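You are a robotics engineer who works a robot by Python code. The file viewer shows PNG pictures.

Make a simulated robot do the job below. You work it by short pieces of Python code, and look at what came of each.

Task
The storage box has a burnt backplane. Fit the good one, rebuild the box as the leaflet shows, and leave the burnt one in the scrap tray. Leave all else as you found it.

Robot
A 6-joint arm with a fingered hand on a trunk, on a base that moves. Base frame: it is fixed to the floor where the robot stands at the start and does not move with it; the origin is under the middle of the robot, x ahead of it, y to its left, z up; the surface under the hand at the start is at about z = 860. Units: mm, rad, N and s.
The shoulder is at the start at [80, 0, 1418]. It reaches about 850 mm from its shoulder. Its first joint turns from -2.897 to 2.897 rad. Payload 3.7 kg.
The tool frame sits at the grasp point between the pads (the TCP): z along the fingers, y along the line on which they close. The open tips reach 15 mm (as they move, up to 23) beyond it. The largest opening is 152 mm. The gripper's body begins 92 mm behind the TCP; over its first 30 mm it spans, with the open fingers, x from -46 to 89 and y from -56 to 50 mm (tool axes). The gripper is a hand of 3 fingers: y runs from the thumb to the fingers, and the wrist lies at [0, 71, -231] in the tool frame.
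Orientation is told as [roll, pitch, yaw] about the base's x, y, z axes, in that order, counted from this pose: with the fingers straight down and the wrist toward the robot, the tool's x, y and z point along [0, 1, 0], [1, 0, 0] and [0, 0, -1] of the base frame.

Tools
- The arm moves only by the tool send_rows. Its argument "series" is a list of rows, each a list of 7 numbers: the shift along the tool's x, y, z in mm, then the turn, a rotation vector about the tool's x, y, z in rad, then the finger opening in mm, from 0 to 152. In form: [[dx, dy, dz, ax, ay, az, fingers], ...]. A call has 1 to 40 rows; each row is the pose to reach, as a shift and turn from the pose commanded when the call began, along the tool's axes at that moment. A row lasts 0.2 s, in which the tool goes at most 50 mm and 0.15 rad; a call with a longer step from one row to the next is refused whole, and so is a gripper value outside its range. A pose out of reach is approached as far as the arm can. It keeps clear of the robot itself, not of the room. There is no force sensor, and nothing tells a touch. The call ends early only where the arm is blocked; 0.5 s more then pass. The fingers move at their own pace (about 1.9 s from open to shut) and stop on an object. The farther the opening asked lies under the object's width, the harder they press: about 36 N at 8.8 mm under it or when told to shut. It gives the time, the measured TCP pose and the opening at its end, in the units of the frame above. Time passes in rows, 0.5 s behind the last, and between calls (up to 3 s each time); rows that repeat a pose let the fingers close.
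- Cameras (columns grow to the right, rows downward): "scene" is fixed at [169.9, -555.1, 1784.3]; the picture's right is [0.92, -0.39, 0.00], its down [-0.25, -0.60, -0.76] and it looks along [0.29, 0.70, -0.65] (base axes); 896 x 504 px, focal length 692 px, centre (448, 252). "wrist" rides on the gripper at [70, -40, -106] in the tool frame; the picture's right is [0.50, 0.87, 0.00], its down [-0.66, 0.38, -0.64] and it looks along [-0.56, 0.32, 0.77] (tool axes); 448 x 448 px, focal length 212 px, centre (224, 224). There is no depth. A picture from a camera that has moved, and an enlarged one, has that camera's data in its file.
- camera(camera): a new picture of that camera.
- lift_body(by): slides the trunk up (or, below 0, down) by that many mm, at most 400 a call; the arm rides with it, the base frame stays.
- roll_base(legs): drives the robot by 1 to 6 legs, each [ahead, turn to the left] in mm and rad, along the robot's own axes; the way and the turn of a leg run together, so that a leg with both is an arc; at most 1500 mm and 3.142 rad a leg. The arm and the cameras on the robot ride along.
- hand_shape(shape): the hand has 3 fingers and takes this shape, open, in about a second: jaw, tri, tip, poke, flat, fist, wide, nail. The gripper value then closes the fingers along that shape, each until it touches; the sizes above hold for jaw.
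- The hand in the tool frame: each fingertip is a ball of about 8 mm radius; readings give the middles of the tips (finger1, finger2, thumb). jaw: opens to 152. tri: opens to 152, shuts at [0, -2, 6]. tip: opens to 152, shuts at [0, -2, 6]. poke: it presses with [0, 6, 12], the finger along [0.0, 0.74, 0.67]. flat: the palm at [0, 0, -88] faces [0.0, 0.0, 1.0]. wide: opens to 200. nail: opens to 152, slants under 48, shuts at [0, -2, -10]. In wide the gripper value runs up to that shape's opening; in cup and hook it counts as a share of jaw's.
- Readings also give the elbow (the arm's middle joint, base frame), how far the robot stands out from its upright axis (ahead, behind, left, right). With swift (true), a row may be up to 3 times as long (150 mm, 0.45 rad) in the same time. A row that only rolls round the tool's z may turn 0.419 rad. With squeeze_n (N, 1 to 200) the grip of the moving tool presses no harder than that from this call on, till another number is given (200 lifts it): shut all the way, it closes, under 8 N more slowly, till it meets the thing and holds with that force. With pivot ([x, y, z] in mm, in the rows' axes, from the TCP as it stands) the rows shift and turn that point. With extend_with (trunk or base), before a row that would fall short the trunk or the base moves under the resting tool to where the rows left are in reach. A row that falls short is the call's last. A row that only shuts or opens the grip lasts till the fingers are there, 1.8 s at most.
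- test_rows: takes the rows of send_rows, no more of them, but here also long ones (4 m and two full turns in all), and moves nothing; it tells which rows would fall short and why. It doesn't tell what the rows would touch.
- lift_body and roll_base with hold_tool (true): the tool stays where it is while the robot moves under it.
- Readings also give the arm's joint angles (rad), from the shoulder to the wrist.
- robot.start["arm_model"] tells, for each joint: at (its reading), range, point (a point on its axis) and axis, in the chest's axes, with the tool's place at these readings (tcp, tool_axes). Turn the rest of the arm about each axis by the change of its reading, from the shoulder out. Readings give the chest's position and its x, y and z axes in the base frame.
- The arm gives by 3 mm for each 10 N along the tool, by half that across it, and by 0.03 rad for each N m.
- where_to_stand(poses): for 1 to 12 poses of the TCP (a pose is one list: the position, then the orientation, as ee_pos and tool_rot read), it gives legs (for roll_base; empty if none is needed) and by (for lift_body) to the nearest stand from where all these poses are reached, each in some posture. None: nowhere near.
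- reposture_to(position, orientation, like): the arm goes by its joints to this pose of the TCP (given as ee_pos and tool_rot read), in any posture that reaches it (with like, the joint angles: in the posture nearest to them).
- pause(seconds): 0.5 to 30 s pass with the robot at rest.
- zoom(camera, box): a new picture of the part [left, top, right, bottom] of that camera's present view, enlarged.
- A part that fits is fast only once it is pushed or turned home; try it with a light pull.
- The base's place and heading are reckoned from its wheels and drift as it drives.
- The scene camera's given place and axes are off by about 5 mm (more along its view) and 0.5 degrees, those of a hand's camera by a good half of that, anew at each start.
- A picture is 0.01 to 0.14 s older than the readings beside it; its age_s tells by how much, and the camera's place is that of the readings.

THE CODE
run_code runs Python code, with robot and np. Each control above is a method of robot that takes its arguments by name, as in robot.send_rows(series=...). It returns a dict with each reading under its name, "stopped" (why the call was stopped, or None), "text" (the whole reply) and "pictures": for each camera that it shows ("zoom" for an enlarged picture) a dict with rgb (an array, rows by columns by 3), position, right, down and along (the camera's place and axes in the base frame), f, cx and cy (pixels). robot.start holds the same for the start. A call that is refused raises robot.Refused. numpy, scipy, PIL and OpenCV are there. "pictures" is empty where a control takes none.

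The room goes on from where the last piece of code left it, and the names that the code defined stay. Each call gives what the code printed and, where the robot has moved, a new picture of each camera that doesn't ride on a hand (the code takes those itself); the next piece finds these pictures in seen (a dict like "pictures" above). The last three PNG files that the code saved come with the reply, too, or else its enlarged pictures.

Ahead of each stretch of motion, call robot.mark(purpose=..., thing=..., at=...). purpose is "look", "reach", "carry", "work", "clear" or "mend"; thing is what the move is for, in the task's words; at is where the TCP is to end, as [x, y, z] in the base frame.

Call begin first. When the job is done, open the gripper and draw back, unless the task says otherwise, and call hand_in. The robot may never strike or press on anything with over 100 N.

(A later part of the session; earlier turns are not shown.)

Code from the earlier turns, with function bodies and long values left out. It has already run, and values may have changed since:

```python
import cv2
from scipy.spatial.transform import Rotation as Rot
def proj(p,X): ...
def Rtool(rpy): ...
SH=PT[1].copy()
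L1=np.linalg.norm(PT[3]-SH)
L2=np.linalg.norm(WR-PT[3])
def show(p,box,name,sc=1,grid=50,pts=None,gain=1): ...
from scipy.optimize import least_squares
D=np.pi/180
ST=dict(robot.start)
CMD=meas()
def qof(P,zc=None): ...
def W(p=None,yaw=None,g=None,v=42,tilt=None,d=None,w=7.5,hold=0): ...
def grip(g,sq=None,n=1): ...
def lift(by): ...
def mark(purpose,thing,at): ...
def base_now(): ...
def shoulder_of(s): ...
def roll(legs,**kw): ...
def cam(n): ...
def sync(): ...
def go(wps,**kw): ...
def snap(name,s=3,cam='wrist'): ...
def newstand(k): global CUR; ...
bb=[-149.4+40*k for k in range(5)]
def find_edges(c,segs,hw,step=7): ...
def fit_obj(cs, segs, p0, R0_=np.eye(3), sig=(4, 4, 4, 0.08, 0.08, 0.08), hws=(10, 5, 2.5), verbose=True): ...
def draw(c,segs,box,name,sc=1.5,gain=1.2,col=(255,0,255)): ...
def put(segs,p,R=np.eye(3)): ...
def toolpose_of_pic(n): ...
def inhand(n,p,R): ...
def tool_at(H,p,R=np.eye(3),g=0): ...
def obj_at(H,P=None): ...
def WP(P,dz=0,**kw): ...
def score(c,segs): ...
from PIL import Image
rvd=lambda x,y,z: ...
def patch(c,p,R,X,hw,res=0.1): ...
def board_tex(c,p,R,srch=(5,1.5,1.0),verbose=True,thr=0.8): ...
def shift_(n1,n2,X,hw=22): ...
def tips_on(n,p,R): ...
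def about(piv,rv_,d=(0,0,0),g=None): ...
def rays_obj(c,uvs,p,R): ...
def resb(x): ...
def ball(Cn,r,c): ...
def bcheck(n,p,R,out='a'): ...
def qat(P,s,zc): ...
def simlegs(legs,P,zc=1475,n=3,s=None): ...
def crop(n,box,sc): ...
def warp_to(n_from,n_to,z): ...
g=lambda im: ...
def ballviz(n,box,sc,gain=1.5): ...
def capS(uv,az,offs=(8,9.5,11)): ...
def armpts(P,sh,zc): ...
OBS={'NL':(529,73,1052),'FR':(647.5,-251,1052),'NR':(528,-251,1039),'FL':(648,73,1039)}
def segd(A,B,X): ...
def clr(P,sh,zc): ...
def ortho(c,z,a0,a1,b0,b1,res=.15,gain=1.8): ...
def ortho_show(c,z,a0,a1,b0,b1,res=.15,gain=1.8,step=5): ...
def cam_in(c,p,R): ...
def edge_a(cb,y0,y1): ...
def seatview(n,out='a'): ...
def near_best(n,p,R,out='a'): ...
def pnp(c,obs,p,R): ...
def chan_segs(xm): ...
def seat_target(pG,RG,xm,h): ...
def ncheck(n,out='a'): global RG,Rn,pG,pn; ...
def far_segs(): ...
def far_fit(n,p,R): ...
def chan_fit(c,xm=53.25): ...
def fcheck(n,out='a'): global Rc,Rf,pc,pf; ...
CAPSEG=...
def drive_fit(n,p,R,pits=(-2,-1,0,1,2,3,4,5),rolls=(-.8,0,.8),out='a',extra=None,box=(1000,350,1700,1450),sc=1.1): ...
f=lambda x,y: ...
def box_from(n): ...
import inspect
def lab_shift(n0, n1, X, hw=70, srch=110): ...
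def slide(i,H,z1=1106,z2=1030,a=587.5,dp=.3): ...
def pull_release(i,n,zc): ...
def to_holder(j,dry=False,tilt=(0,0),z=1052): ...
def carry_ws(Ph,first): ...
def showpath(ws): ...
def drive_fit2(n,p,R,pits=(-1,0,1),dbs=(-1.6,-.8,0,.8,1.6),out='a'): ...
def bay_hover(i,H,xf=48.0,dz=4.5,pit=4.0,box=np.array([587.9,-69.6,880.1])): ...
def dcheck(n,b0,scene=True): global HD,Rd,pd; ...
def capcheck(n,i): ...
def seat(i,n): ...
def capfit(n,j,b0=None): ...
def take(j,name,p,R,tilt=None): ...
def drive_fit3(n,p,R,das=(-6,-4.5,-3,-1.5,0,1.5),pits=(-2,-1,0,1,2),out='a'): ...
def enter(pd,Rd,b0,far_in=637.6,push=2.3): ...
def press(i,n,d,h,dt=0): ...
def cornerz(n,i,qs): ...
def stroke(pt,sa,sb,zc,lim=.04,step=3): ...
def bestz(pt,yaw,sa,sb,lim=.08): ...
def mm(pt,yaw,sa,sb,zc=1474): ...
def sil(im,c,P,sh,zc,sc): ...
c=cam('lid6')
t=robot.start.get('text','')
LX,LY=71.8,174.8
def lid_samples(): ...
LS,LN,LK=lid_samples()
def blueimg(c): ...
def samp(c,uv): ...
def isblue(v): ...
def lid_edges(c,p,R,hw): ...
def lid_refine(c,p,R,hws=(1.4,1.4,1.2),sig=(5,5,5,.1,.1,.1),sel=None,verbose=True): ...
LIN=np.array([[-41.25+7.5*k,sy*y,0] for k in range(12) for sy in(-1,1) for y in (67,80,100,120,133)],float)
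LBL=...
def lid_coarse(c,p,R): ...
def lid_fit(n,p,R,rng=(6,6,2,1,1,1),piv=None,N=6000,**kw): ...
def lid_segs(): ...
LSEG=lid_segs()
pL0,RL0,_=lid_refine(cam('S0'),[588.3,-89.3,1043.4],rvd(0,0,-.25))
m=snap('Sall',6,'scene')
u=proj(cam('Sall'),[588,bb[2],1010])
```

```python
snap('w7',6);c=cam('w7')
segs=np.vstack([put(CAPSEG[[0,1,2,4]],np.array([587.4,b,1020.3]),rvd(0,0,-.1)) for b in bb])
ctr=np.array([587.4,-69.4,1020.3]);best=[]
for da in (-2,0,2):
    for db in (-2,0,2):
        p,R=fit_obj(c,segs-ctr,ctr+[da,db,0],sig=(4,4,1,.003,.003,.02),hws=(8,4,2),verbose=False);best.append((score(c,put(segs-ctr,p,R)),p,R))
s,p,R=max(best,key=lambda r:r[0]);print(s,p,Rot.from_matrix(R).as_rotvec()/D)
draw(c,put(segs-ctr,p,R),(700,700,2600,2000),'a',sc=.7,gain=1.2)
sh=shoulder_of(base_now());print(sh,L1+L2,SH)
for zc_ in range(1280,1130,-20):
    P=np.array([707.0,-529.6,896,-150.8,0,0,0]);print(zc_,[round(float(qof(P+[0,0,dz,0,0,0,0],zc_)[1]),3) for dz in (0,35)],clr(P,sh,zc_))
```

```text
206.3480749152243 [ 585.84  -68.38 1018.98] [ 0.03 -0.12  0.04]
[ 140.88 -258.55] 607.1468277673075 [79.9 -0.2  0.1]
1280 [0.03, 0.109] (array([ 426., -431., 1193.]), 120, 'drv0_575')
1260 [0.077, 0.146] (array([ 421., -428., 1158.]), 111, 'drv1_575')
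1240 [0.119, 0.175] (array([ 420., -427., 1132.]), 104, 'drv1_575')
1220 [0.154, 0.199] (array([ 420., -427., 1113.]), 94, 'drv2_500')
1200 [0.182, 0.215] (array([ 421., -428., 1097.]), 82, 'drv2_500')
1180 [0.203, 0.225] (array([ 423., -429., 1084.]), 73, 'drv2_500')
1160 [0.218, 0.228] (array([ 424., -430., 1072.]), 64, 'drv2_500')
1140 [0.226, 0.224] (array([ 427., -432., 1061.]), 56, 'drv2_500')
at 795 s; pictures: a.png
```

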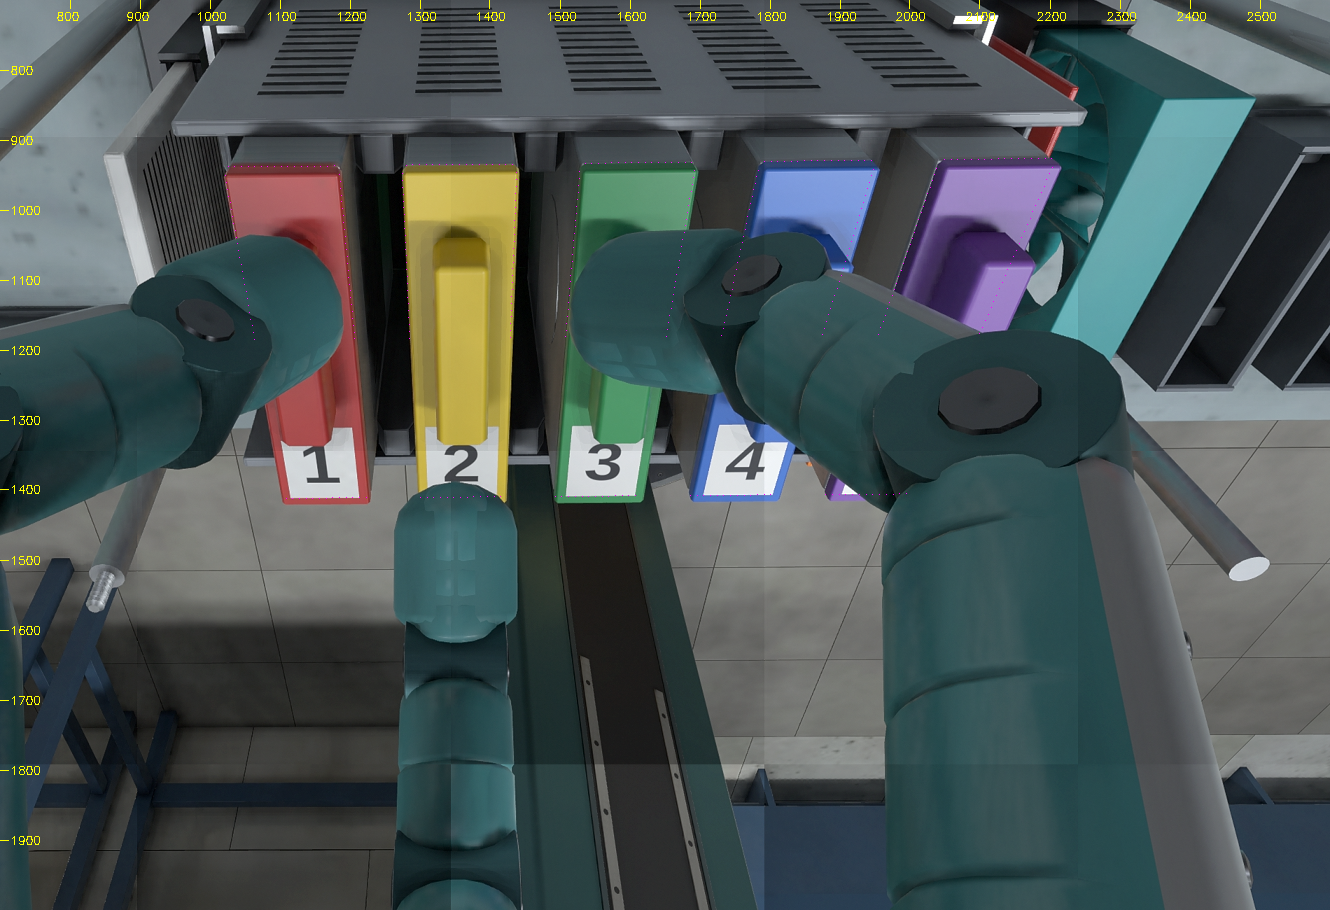

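```python
for k in [k for k in OBS if k.startswith('drv')]: del OBS[k]
dzT=1250-ST['chest position'][2]
go([W([660,-250,1130],yaw=-138),W([702,-505,1156],yaw=-150),W([706,-529,934-dzT],yaw=-150.8,v=25)])
lift(dzT);sync();print(CMD)
snap('k0',6);pl,Rl=lid_fit('k0',np.array([706,-498.5,881]),rvd(0,0,-.85),rng=(3,3,2,.4,.4,.5),N=2000)
c=cam('k0');draw(c,put(LSEG,pl,Rl),(0,0,2688,2000),'a',sc=.5,gain=1.2);print(toolpose_of_pic('k0')[0])
Image.fromarray(ortho_show(c,pl[2]+20,690,725,-555,-445,.08,1.6,step=2)).save('b.png')
```

```text
rows 15 min margin 0.18 at row 14 [ 706.  -529.  1161.  -150.8] q [-0.06, 1.11, 0.0, 0.72, 0.6, -1.47, 2.13] max dq 0.17
t 798.8 stop None meas [ 705.01 -531.36 1161.04 -150.71    0.06   -0.26   40.3 ] err [-0.99 -2.36  0.04  0.09 -0.08 -0.15] trunk 1475.4 q [-0.054, 1.114, 0.0, 0.723, 0.604, -1.468, 2.128] tips [[24.5, 13.7, 6.9], [-24.0, 13.5, 5.8], [0.4, -27.5, 6.3]]
t 802.4 stop None meas [ 704.29 -531.01  934.11 -150.71    0.06   -0.27   40.3 ] err [-1.71 -2.01  0.11  0.09 -0.08 -0.16] trunk 1248.3 q [-0.054, 1.114, 0.0, 0.723, 0.604, -1.468, 2.128] tips [[24.5, 13.7, 6.9], [-24.0, 13.5, 5.8], [0.4, -27.5, 6.3]]
[ 704.4  -530.28  933.05 -150.82    0.12   -0.13   40.  ]
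lid [ 707.81 -498.64  881.24] rot [ 0.06  0.   -0.72] n [145, 84, 101] med [0.3, 0.18, 0.43] A [ 650.   -336.    881.41] B [ 765.62 -661.28  881.07]
[ 704.52 -530.86  934.16]
at 802 s; pictures: scene, a.png, b.png
```

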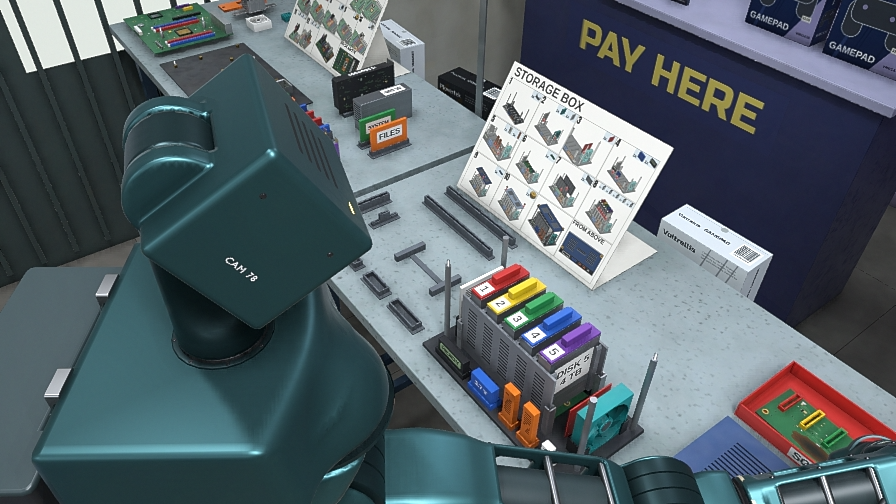

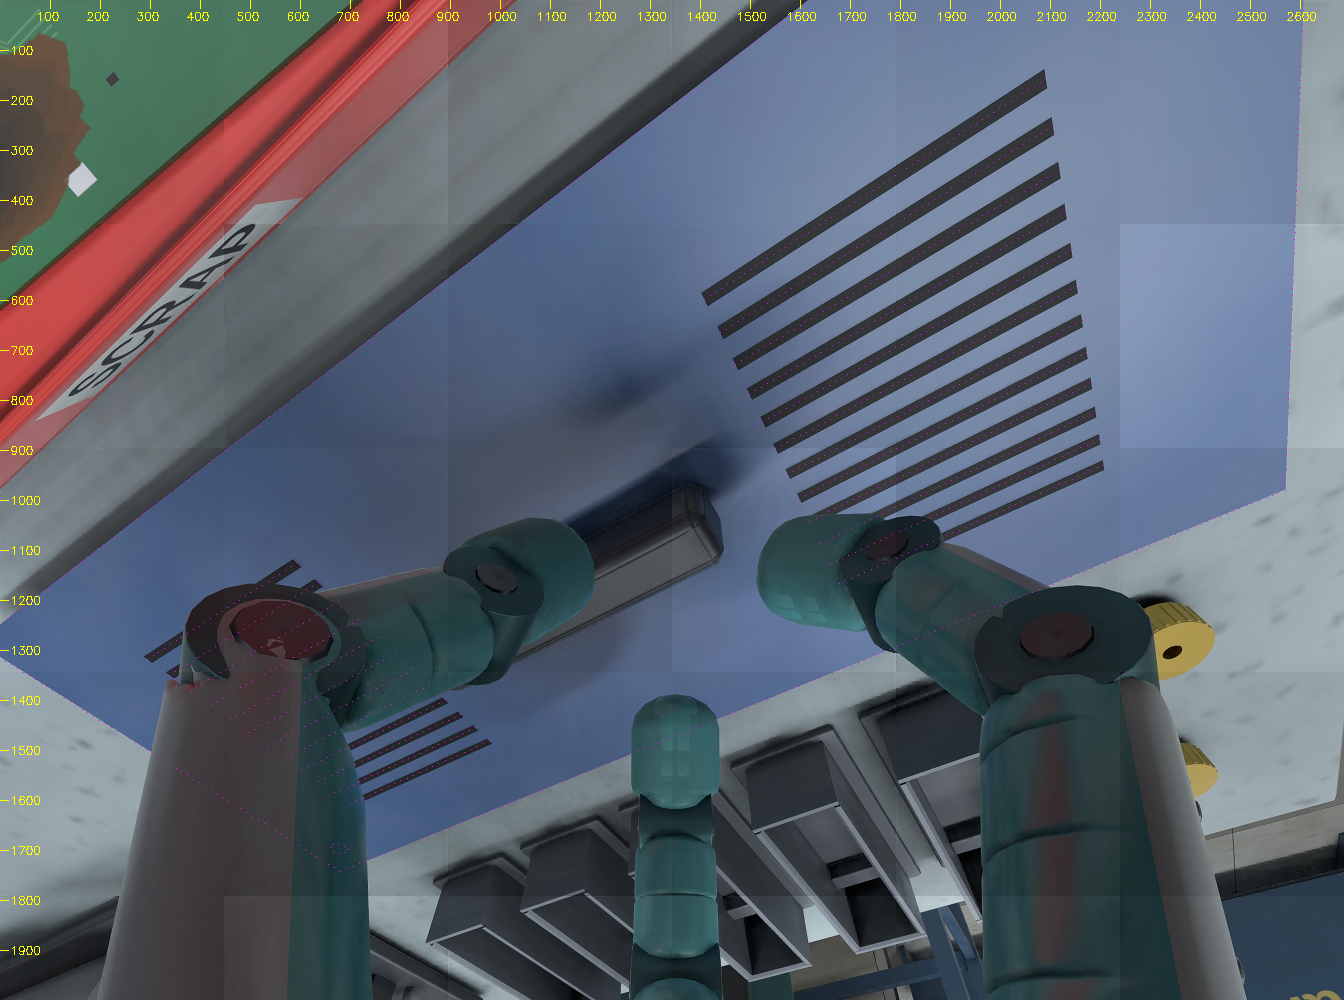

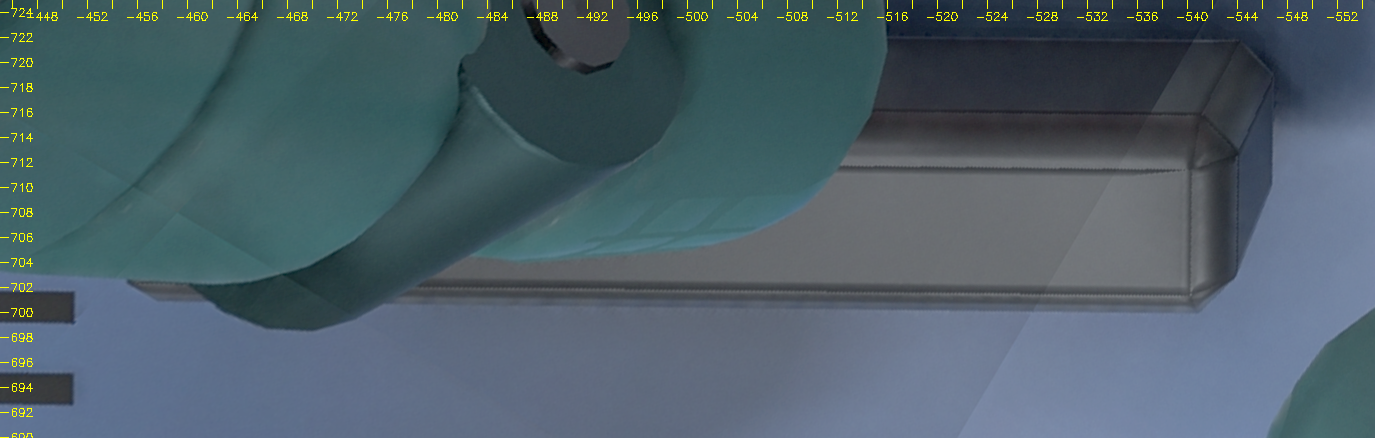

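```python
x,Rt_=toolpose_of_pic('k0');tgt=pl+Rl@[0,-30.5,14.9];g_=CMD[:3]+tgt-x;print(g_)
go([W(g_+[0,0,22],v=8),W(g_+[0,0,4],v=8),W(g_,v=4)],smooth=1)
grip(0,36,n=4)
print(np.linalg.norm(np.array(ST['fingertips'])[:,:2],axis=1))
snap('k1',6);pl,Rl=lid_fit('k1',pl,Rl,rng=(3,6,2,1,1,1.5),N=3000);x,_=toolpose_of_pic('k1');print(pl-x)
c=cam('k1');draw(c,put(LSEG,pl,Rl),(0,0,2688,2000),'a',sc=.5,gain=1.2);show(c,(900,900,1900,1700),'b',sc=1.2,gain=1.4,grid=100)
```

```text
[ 707.31 -528.57  895.  ]
rows 7 min margin 0.09 at row 6 [ 707.31 -528.57  895.   -150.82] q [-0.06, 1.11, 0.0, 0.59, 0.61, -1.35, 2.06] max dq 0.03
t 804.1 stop None meas [ 708.01 -529.41  895.32 -150.67    0.1    -0.25   40.4 ] err [ 0.7  -0.84  0.33  0.15 -0.02 -0.12] trunk 1248.3 q [-0.061, 1.114, 0.0, 0.578, 0.616, -1.346, 2.049] tips [[24.5, 13.7, 6.9], [-24.0, 13.5, 5.8], [0.4, -27.5, 6.3]]
t 806.2 stop None meas [ 707.8  -530.39  894.96 -150.69    0.06   -0.2    19.5 ] err [ 0.49 -1.82 -0.04  0.13 -0.05 -0.07] trunk 1248.3 q [-0.059, 1.112, 0.0, 0.579, 0.616, -1.346, 2.047] tips [[15.6, 9.1, 5.2], [-13.0, 8.3, 4.5], [-0.5, -14.3, 4.7]]
[18.06 15.42 14.31]
lid [ 707.7  -497.61  881.23] rot [-0.04 -0.04 -0.64] n [140, 80, 71] med [0.52, 0.26, 0.88] A [ 649.66 -335.05  881.09] B [ 765.74 -660.17  881.38]
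[ -0.14  32.75 -13.6 ]
at 806 s; pictures: scene, a.png, b.png
```

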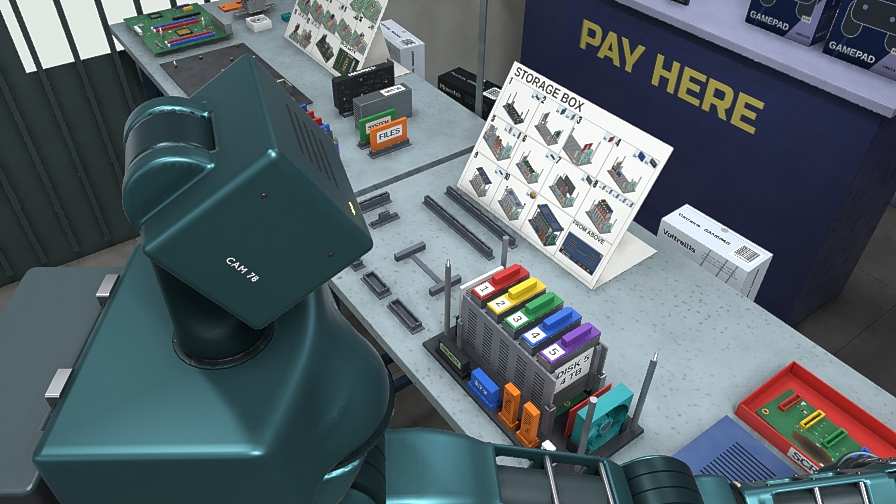

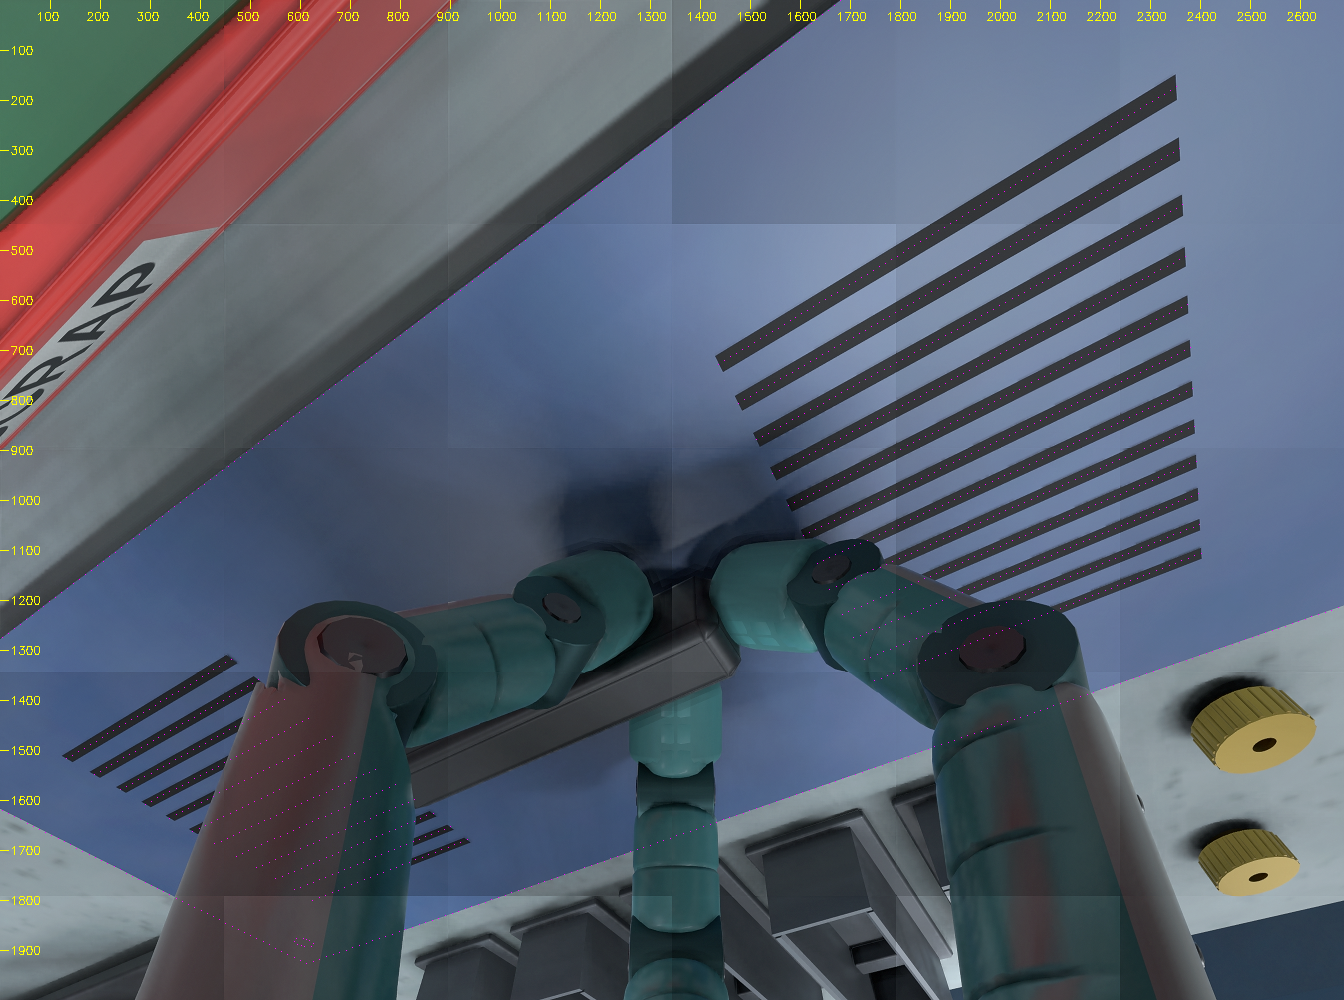

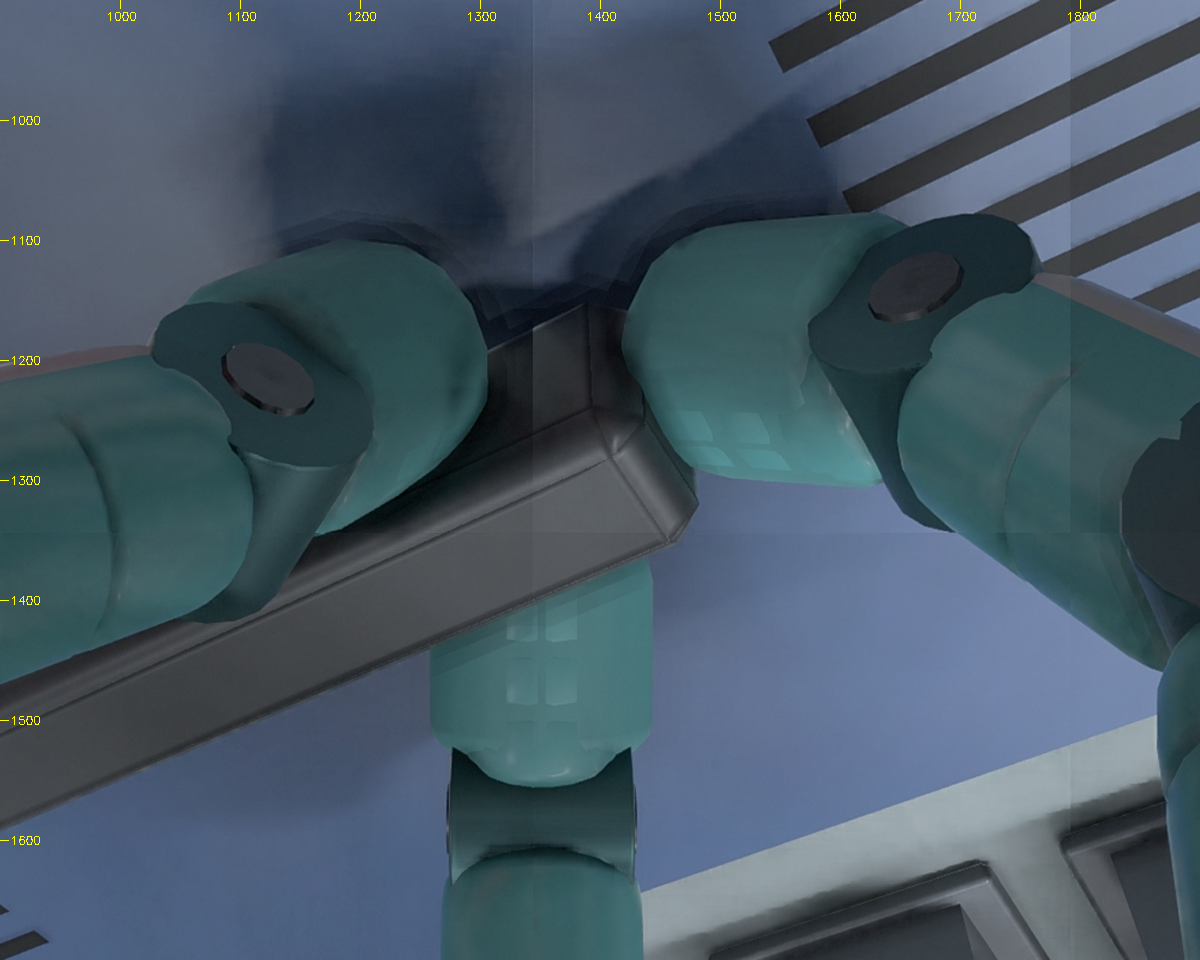

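```python
mark('carry','lid',[588,-122,1057])
go([W(g_+[0,0,8],v=4),W(g_+[0,0,35],v=8)],smooth=1)
HL=inhand('k1',pl,Rl)
def lid_now(n,rng=(2,3,2,2,2,1),N=3000):
    global pl,Rl,HL
    snap(n,6);x,Rt_=toolpose_of_pic(n);pl,Rl=lid_fit(n,x+Rt_@HL[0],Rt_@HL[1],rng=rng,piv=x-[0,0,6],N=N);HL=inhand(n,pl,Rl)
    print('in hand',HL[0],Rot.from_matrix(Rtool([0,0,-150*D])@HL[1]).as_rotvec()/D)
lid_now('k2',rng=(2,4,2,7,3,2),N=8000)
c=cam('k2');draw(c,put(LSEG,pl,Rl),(0,0,2688,2000),'a',sc=.5,gain=1.2);show(c,(900,900,1900,1700),'b',sc=1.2,gain=1.4,grid=100)
```

```text
rows 7 min margin 0.10 at row 0 [ 707.31 -528.57  896.79 -150.82] q [-0.06, 1.11, 0.0, 0.6, 0.61, -1.36, 2.06] max dq 0.02
t 808.8 stop None meas [ 708.59 -528.5   930.13 -150.72   -0.14   -0.23   19.7 ] err [ 1.28  0.07  0.13  0.1  -0.26 -0.1 ] trunk 1249.2 q [-0.061, 1.119, 0.0, 0.698, 0.6, -1.447, 2.121] tips [[11.2, 7.0, 2.9], [-13.0, 8.3, 4.5], [-0.1, -14.4, 3.9]]
lid [ 708.36 -494.52  910.33] rot [-11.24  -0.88  -0.36] n [131, 74, 85] med [0.81, 0.27, 0.68] A [ 649.76 -335.45  877.83] B [ 766.95 -653.59  942.83]
in hand [-29.81 -16.44  19.58] [-11.11  -0.72   0.35]
at 809 s; pictures: scene, a.png, b.png
```

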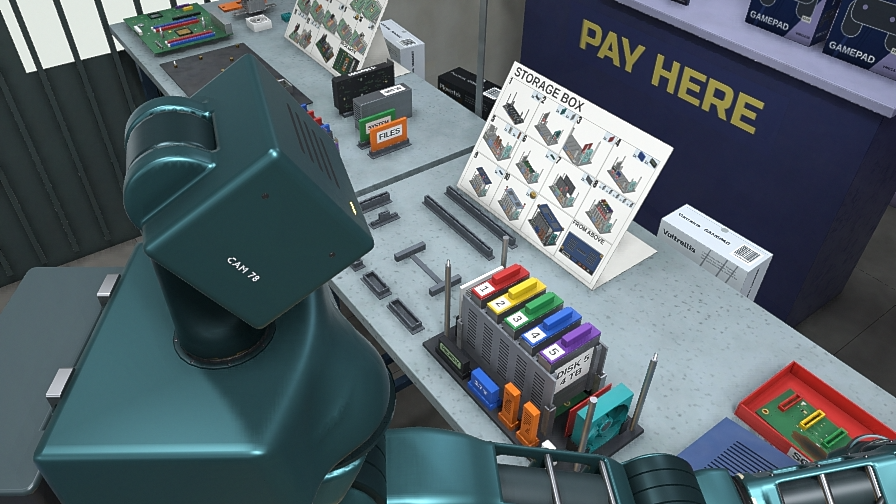

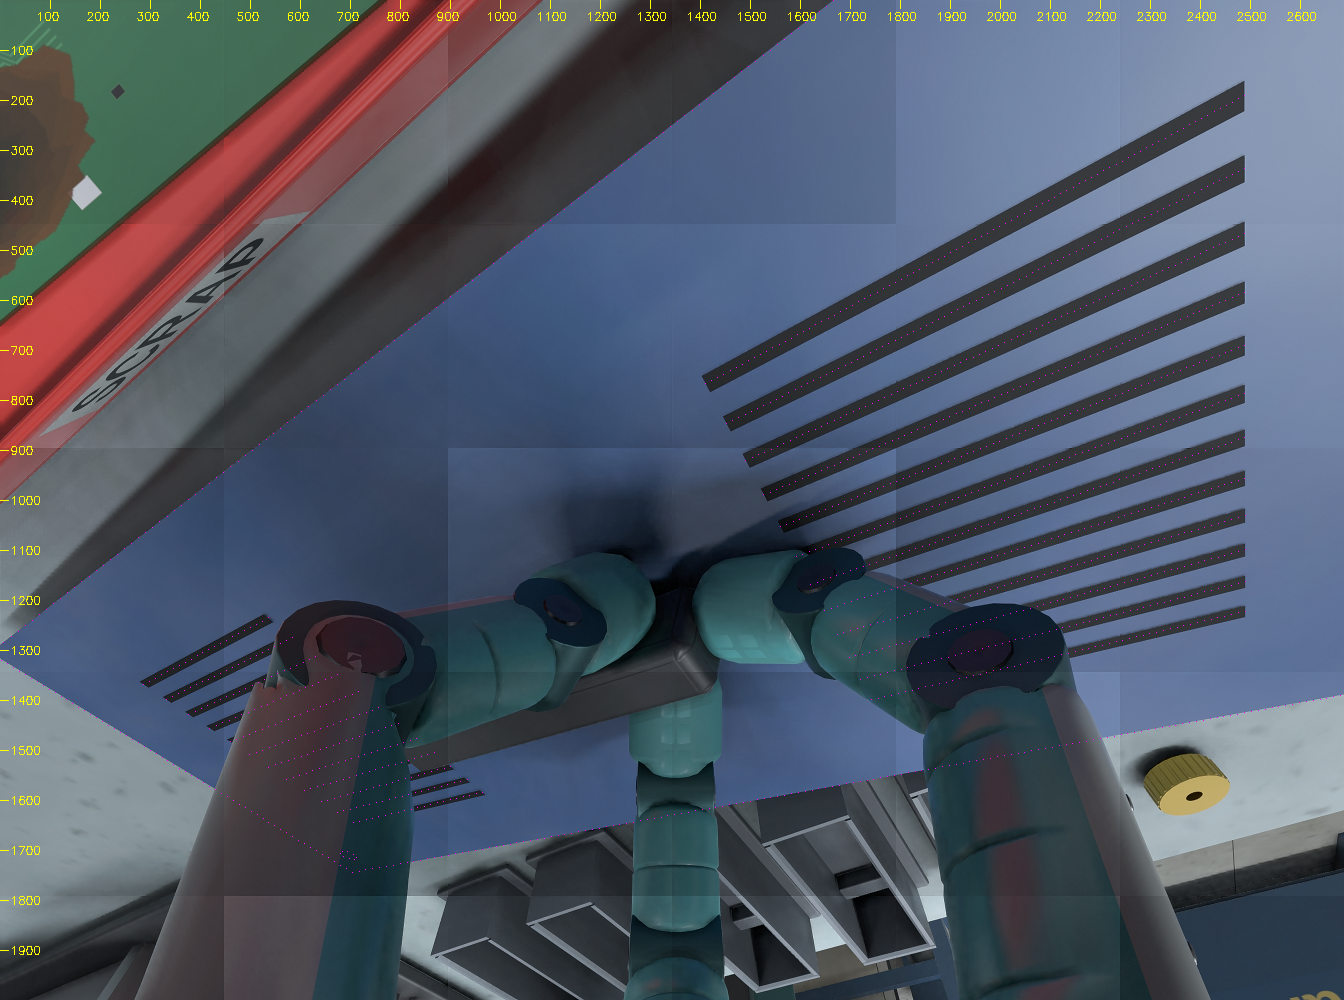

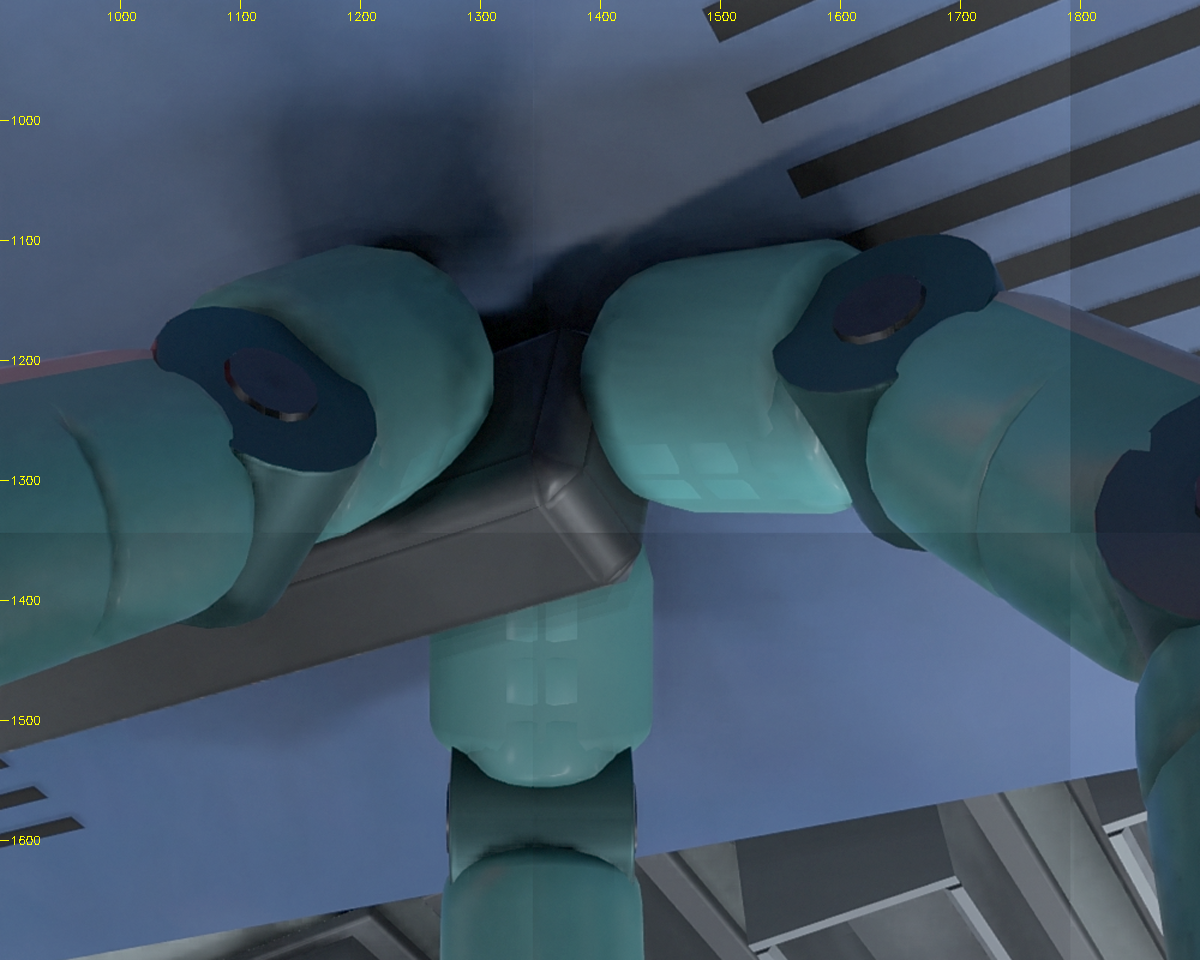

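```python
c=cam('lid4');Image.fromarray(ortho_show(c,877.3,740,830,-690,-310,.3,1.6,step=10)).save('a.png')
c=cam('S0');Image.fromarray(ortho_show(c,877.3,620,800,-520,-310,.25,1.2,step=10)).save('b.png')
m=snap('Sk2',6,'scene');c=cam('Sk2');u=proj(c,[706,-360,880]);show(c,(u[0]-500,u[1]-350,u[0]+700,u[1]+400),'c',sc=1,grid=0)
print([(y,(pl+Rl@[0,y,-4]).round(1)) for y in (100,120,130,140,150,175)])
```

```text
[(100, array([ 709.2, -397.2,  886.9])), (120, array([ 709.3, -377.6,  883. ])), (130, array([ 709.4, -367.8,  881.1])), (140, array([ 709.5, -358. ,  879.1])), (150, array([ 709.6, -348.2,  877.2])), (175, array([ 709.8, -323.7,  872.3]))]
at 809 s; pictures: a.png, b.png, c.png
```

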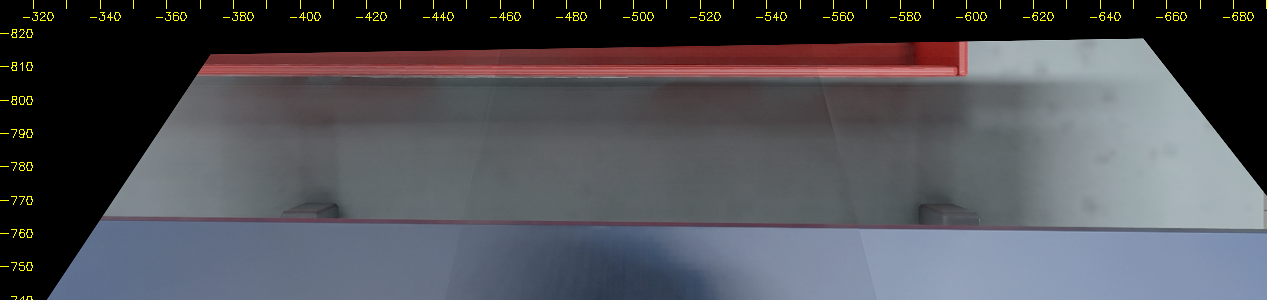

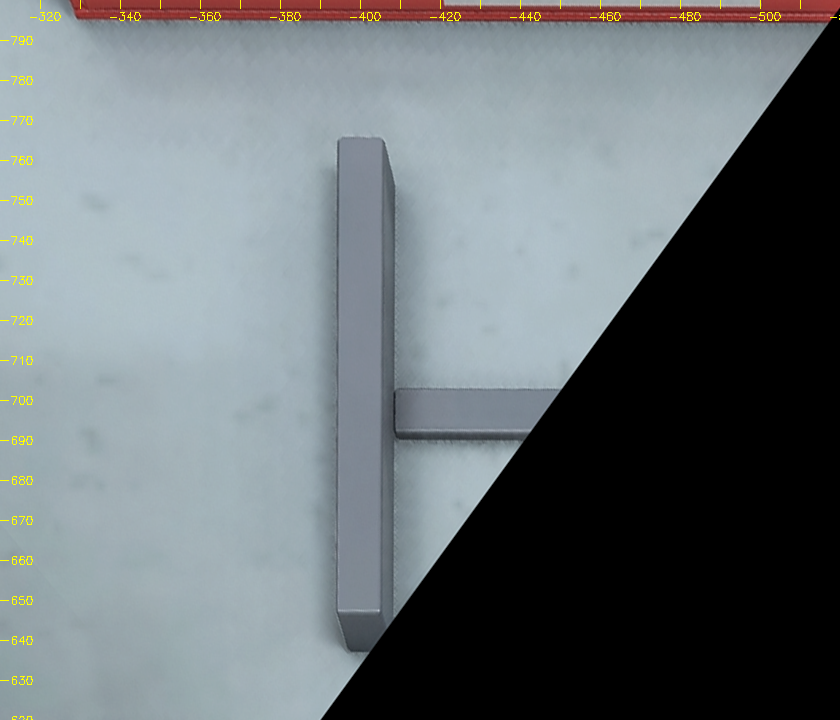

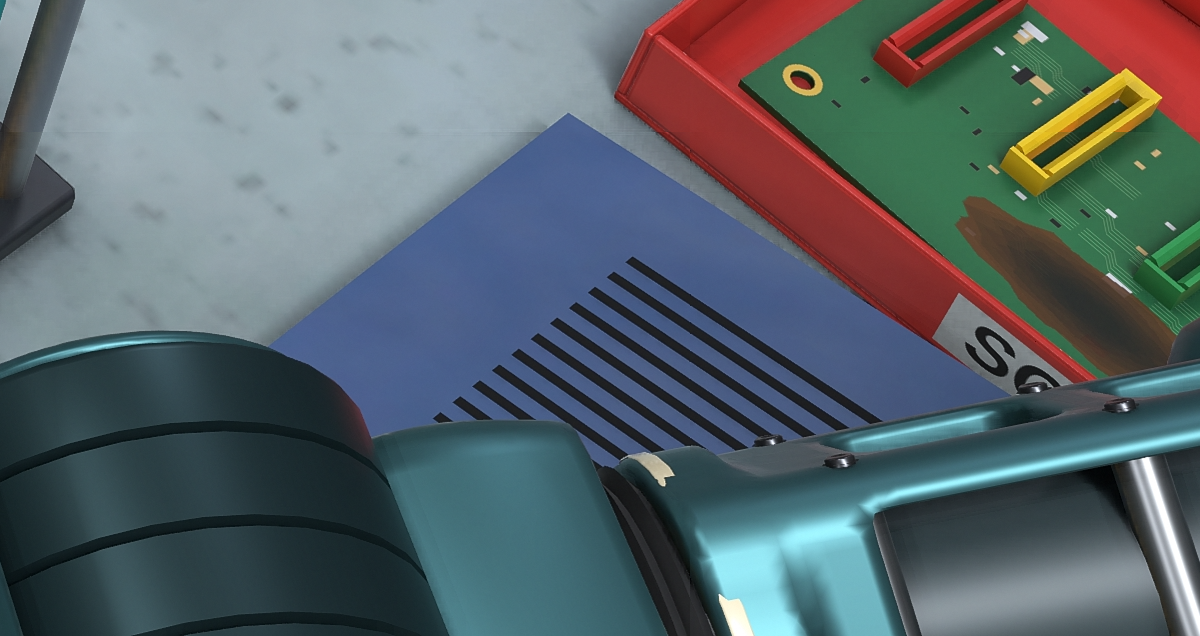

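```python
lid_now('k3',rng=(1,1,1,1,.5,.5),N=500)
LT=np.array([588.3,-89.2,1043.5]);RT=rvd(0,0,-.27)
for dz in (0,15,30,50):
    for ro in (0,-2,-4):
        P=tool_at(HL,LT+[0,0,dz],rvd(ro,0,0)@RT,0);q,m_=qof(P,1476);print(dz,ro,P.round(1),q.round(2),round(m_,3),clr(P,sh,1476))
```

```text
lid [ 708.36 -494.52  910.33] rot [-11.24  -0.88  -0.36] n [131, 74, 85] med [0.79, 0.26, 0.66] A [ 649.76 -335.45  877.83] B [ 766.96 -653.59  942.83]
in hand [-29.81 -16.44  19.58] [-11.11  -0.72   0.35]
0 0 [ 588.8 -126.4 1056.1 -150.6   11.1    0.6    0. ] [-0.75  0.34  0.    1.79  0.39 -1.43  2.92] 0.081 (array([ 291., -238., 1168.]), 218, 'NR')
0 -2 [ 588.8 -125.9 1057.4 -150.6    9.1    0.6    0. ] [-0.77  0.35  0.    1.8   0.35 -1.44  2.93] 0.076 (array([ 293., -234., 1169.]), 221, 'NR')
0 -4 [ 588.8 -125.4 1058.7 -150.6    7.1    0.6    0. ] [-0.79  0.36  0.    1.8   0.31 -1.46  2.93] 0.072 (array([ 295., -231., 1171.]), 224, 'NR')
15 0 [ 588.8 -126.4 1071.1 -150.6   11.1    0.6    0. ] [-0.75  0.36  0.    1.83  0.39 -1.47  2.94] 0.062 (array([ 297., -237., 1171.]), 226, 'NR')
15 -2 [ 588.8 -125.9 1072.4 -150.6    9.1    0.6    0. ] [-0.77  0.37  0.    1.83  0.35 -1.49  2.94] 0.059 (array([ 299., -233., 1173.]), 228, 'NR')
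15 -4 [ 588.8 -125.4 1073.7 -150.6    7.1    0.6    0. ] [-0.79  0.38  0.    1.83  0.31 -1.51  2.95] 0.057 (array([ 301., -230., 1174.]), 231, 'NR')
30 0 [ 588.8 -126.4 1086.1 -150.6   11.1    0.6    0. ] [-0.75  0.38  0.    1.86  0.39 -1.52  2.96] 0.043 (array([ 303., -236., 1175.]), 232, 'NR')
30 -2 [ 588.8 -125.9 1087.4 -150.6    9.1    0.6    0. ] [-0.77  0.39  0.    1.86  0.35 -1.54  2.96] 0.042 (array([ 305., -232., 1176.]), 235, 'NR')
30 -4 [ 588.8 -125.4 1088.7 -150.6    7.1    0.6    0. ] [-0.79  0.4   0.    1.86  0.31 -1.55  2.96] 0.042 (array([ 307., -229., 1177.]), 237, 'NR')
50 0 [ 588.8 -126.4 1106.1 -150.6   11.1    0.6    0. ] [-0.75  0.41  0.    1.89  0.39 -1.58  2.98] 0.018 (array([ 312., -235., 1180.]), 239, 'NR')
50 -2 [ 588.8 -125.9 1107.4 -150.6    9.1    0.6    0. ] [-0.77  0.42  0.    1.89  0.35 -1.6   2.98] 0.019 (array([ 314., -231., 1181.]), 241, 'NR')
50 -4 [ 588.8 -125.4 1108.7 -150.6    7.1    0.6    0. ] [-0.79  0.43  0.    1.89  0.31 -1.62  2.98] 0.022 (array([ 316., -227., 1183.]), 243, 'NR')
at 809 s; pictures: 7190_zoom.png, 7191_zoom.png, 7192_zoom.png
```

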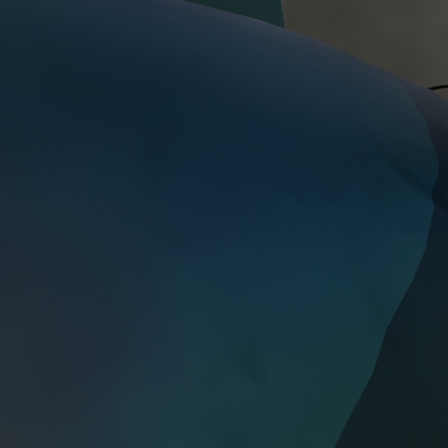

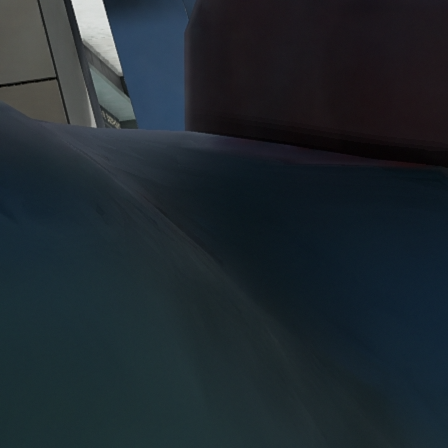

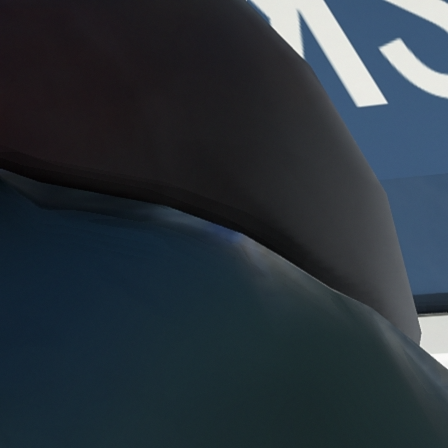

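```python
lift(1475-ST['chest position'][2]);sync();print(CMD)
lid_now('k4',rng=(1,2,1.5,3,1,1),N=2000)
Pl=tool_at(HL,LT+[0,0,26],rvd(-.5,0,0)@RT,0);print(Pl)
ws=[W([690,-440,1152],yaw=-149,tilt=[Pl[4]*.5,Pl[5]],v=30),W([630,-260,1128],yaw=-148,tilt=Pl[4:6],v=34),W([593,-140,1100],yaw=-149,v=28),WP(Pl,v=10)]
Ps=go(ws,dry=True)
for P in Ps:
    p_,R_=obj_at(HL,P);cs=np.array([p_+R_@[sx*LX,sy*LY,-4] for sx in(-1,1) for sy in (-1,1)]);print(P[:6].round(1),'lowest',cs[:,2].min().round(1),'b',cs[:,1].min().round(1),cs[:,1].max().round(1),round(qof(P)[1],3))
```

```text
t 812.0 stop None meas [ 708.63 -529.73 1154.78 -150.69   -0.17   -0.23   19.8 ] err [ 1.32 -1.17 -1.02  0.13 -0.29 -0.1 ] trunk 1470.9 q [-0.061, 1.119, 0.0, 0.709, 0.599, -1.456, 2.126] tips [[12.2, 6.4, 3.4], [-13.0, 8.3, 4.5], [-0.1, -14.4, 3.9]]
[ 707.75 -528.74 1155.55 -150.81    0.15   -0.11    0.  ]
lid [ 708.41 -495.38 1135.86] rot [-9.57 -0.79 -0.36] n [132, 75, 80] med [0.83, 0.22, 0.49] A [ 649.77 -335.43 1108.1 ] B [ 767.04 -655.34 1163.63]
in hand [-29.97 -16.56  18.77] [-9.43 -0.7   0.29]
[ 588.78 -125.94 1082.72 -150.51    8.93    0.64    0.  ]
rows 18 min margin 0.04 at row 17 [ 588.78 -125.94 1082.72 -150.51] q [-0.77, 0.39, 0.0, 1.86, 0.34, -1.54, 2.96] max dq 0.14
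every row is in reach
fingertips at the last pose, as now bent (base frame): [[602.0, 8.0, 1077.0], [584.0, 26.0, 1079.0], [609.0, 31.0, 1080.0]]
[ 705.9 -519.8 1155.2 -150.6    0.6   -0. ] lowest 1105.0 b -659.0 -312.9 0.22
[ 701.1 -495.4 1154.2 -150.1    1.8    0.2] lowest 1108.6 b -634.6 -287.6 0.345
[ 695.5 -467.6 1153.1 -149.6    3.1    0.4] lowest 1112.7 b -607.5 -258.2 0.408
[ 689.  -439.3 1151.4 -149.1    4.3    0.6] lowest 1115.6 b -579.7 -228.5 0.369
[ 679.8 -409.5 1147.9 -148.8    5.2    0.6] lowest 1115.4 b -550.1 -198.0 0.336
[ 669.8 -379.3 1143.9 -148.7    6.     0.6] lowest 1114.1 b -520.0 -167.1 0.313
[ 659.7 -349.  1139.9 -148.5    6.7    0.6] lowest 1112.7 b -489.8 -136.3 0.299
[ 649.6 -318.8 1135.8 -148.3    7.5    0.6] lowest 1111.4 b -459.6 -105.5 0.293
[ 639.5 -288.5 1131.8 -148.2    8.2    0.6] lowest 1110.1 b -429.3 -74.8 0.293
[ 630.  -259.6 1127.3 -148.1    8.8    0.6] lowest 1107.7 b -400.3 -45.6 0.277
[ 621.9 -233.9 1121.9 -148.2    8.9    0.6] lowest 1102.8 b -374.4 -20.0 0.233
[ 614.3 -209.2 1116.1 -148.4    8.9    0.6] lowest 1097.1 b -349.5 4.4 0.191
[ 606.7 -184.5 1110.4 -148.6    8.9    0.6] lowest 1091.3 b -324.5 28.9 0.149
[ 599.1 -159.8 1104.6 -148.8    8.9    0.6] lowest 1085.6 b -299.6 53.4 0.106
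[ 593.4 -141.2 1098.4 -149.2    8.9    0.6] lowest 1079.4 b -280.6 71.6 0.073
[ 590.9 -133.  1091.4 -149.8    8.9    0.6] lowest 1072.5 b -271.7 79.1 0.056
[ 589.4 -127.8 1085.1 -150.3    8.9    0.6] lowest 1066.3 b -266.0 83.7 0.044
[ 588.8 -125.9 1082.7 -150.5    8.9    0.6] lowest 1064.0 b -264.4 85.9 0.039
at 812 s; pictures: scene, 7234_zoom.png, 7235_zoom.png, 7236_zoom.png
```

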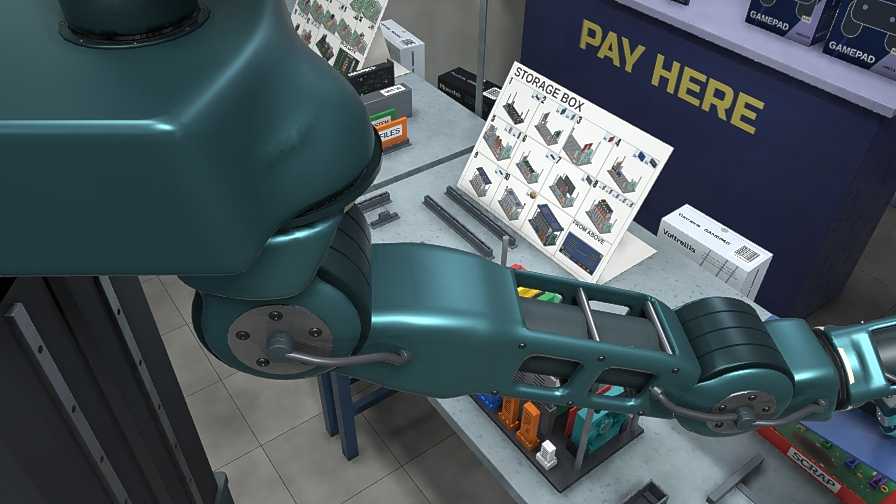

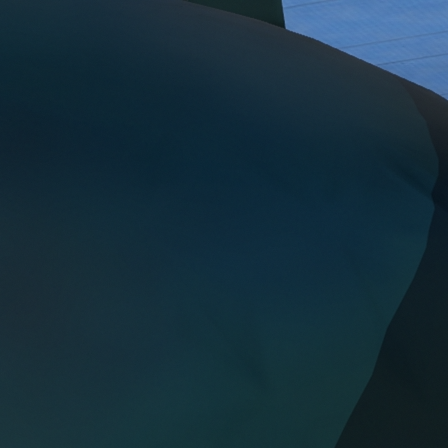

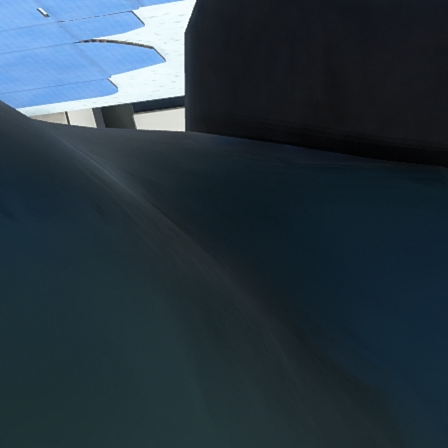

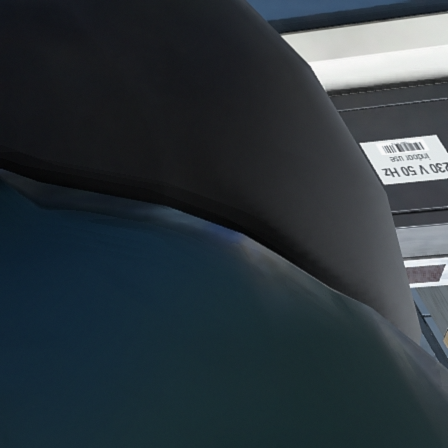

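```python
go(ws)
lid_now('k5',rng=(1,2,1.5,3,1,1),N=2000)
def lid_scene(n,sel=None):
    snap(n,6,'scene');p,R=lid_fit(n,pl,Rl,rng=(3,3,2,.4,.4,.4),N=2000);c=cam(n)
    print('rel to start: A',p+R@[-59.85,161.9,0]-(pL0+RL0@[-59.85,161.9,0]),'B',p+R@[59.85,-161.9,0]-(pL0+RL0@[59.85,-161.9,0]))
    u=proj(c,[588,-89,1050]);draw(c,put(LSEG,p,R),(u[0]-750,u[1]-520,u[0]+780,u[1]+640),'c',sc=.9,gain=1.1);return p,R
ps,Rs=lid_scene('Sk5')
draw(cam('k5'),put(LSEG,pl,Rl),(0,0,2688,2000),'a',sc=.5,gain=1.2)
```

```text
rows 18 min margin 0.04 at row 17 [ 588.78 -125.94 1082.72 -150.51] q [-0.77, 0.39, 0.0, 1.86, 0.34, -1.54, 2.96] max dq 0.14
t 816.1 stop None meas [ 589.23 -126.24 1083.75 -150.7     8.91    0.46   19.7 ] err [ 0.45 -0.3   1.03 -0.19 -0.02 -0.18] trunk 1470.3 q [-0.771, 0.393, 0.0, 1.862, 0.34, -1.541, 2.964] tips [[9.9, 6.2, 3.2], [-13.2, 7.2, 5.0], [-0.1, -14.4, 3.9]]
lid [ 589.05  -87.55 1067.7 ] rot [-4.47 -0.05 -0.55] n [132, 72, 84] med [0.83, 0.2, 0.49] A [ 530.77   74.42 1055.  ] B [ 647.33 -249.53 1080.4 ]
in hand [-30.98 -17.46  21.88] [-13.41  -0.69   0.13]
lid [ 590.1   -87.58 1068.39] rot [-4.56  0.04 -0.95] n [224, 114, 112] med [0.1, 0.21, 0.55] A [ 532.94   74.79 1055.52] B [ 647.25 -249.94 1081.27]
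rel to start: A [ 3.69  1.86 12.12] B [-0.03  1.55 37.54]
at 816 s; pictures: scene, c.png, a.png
```

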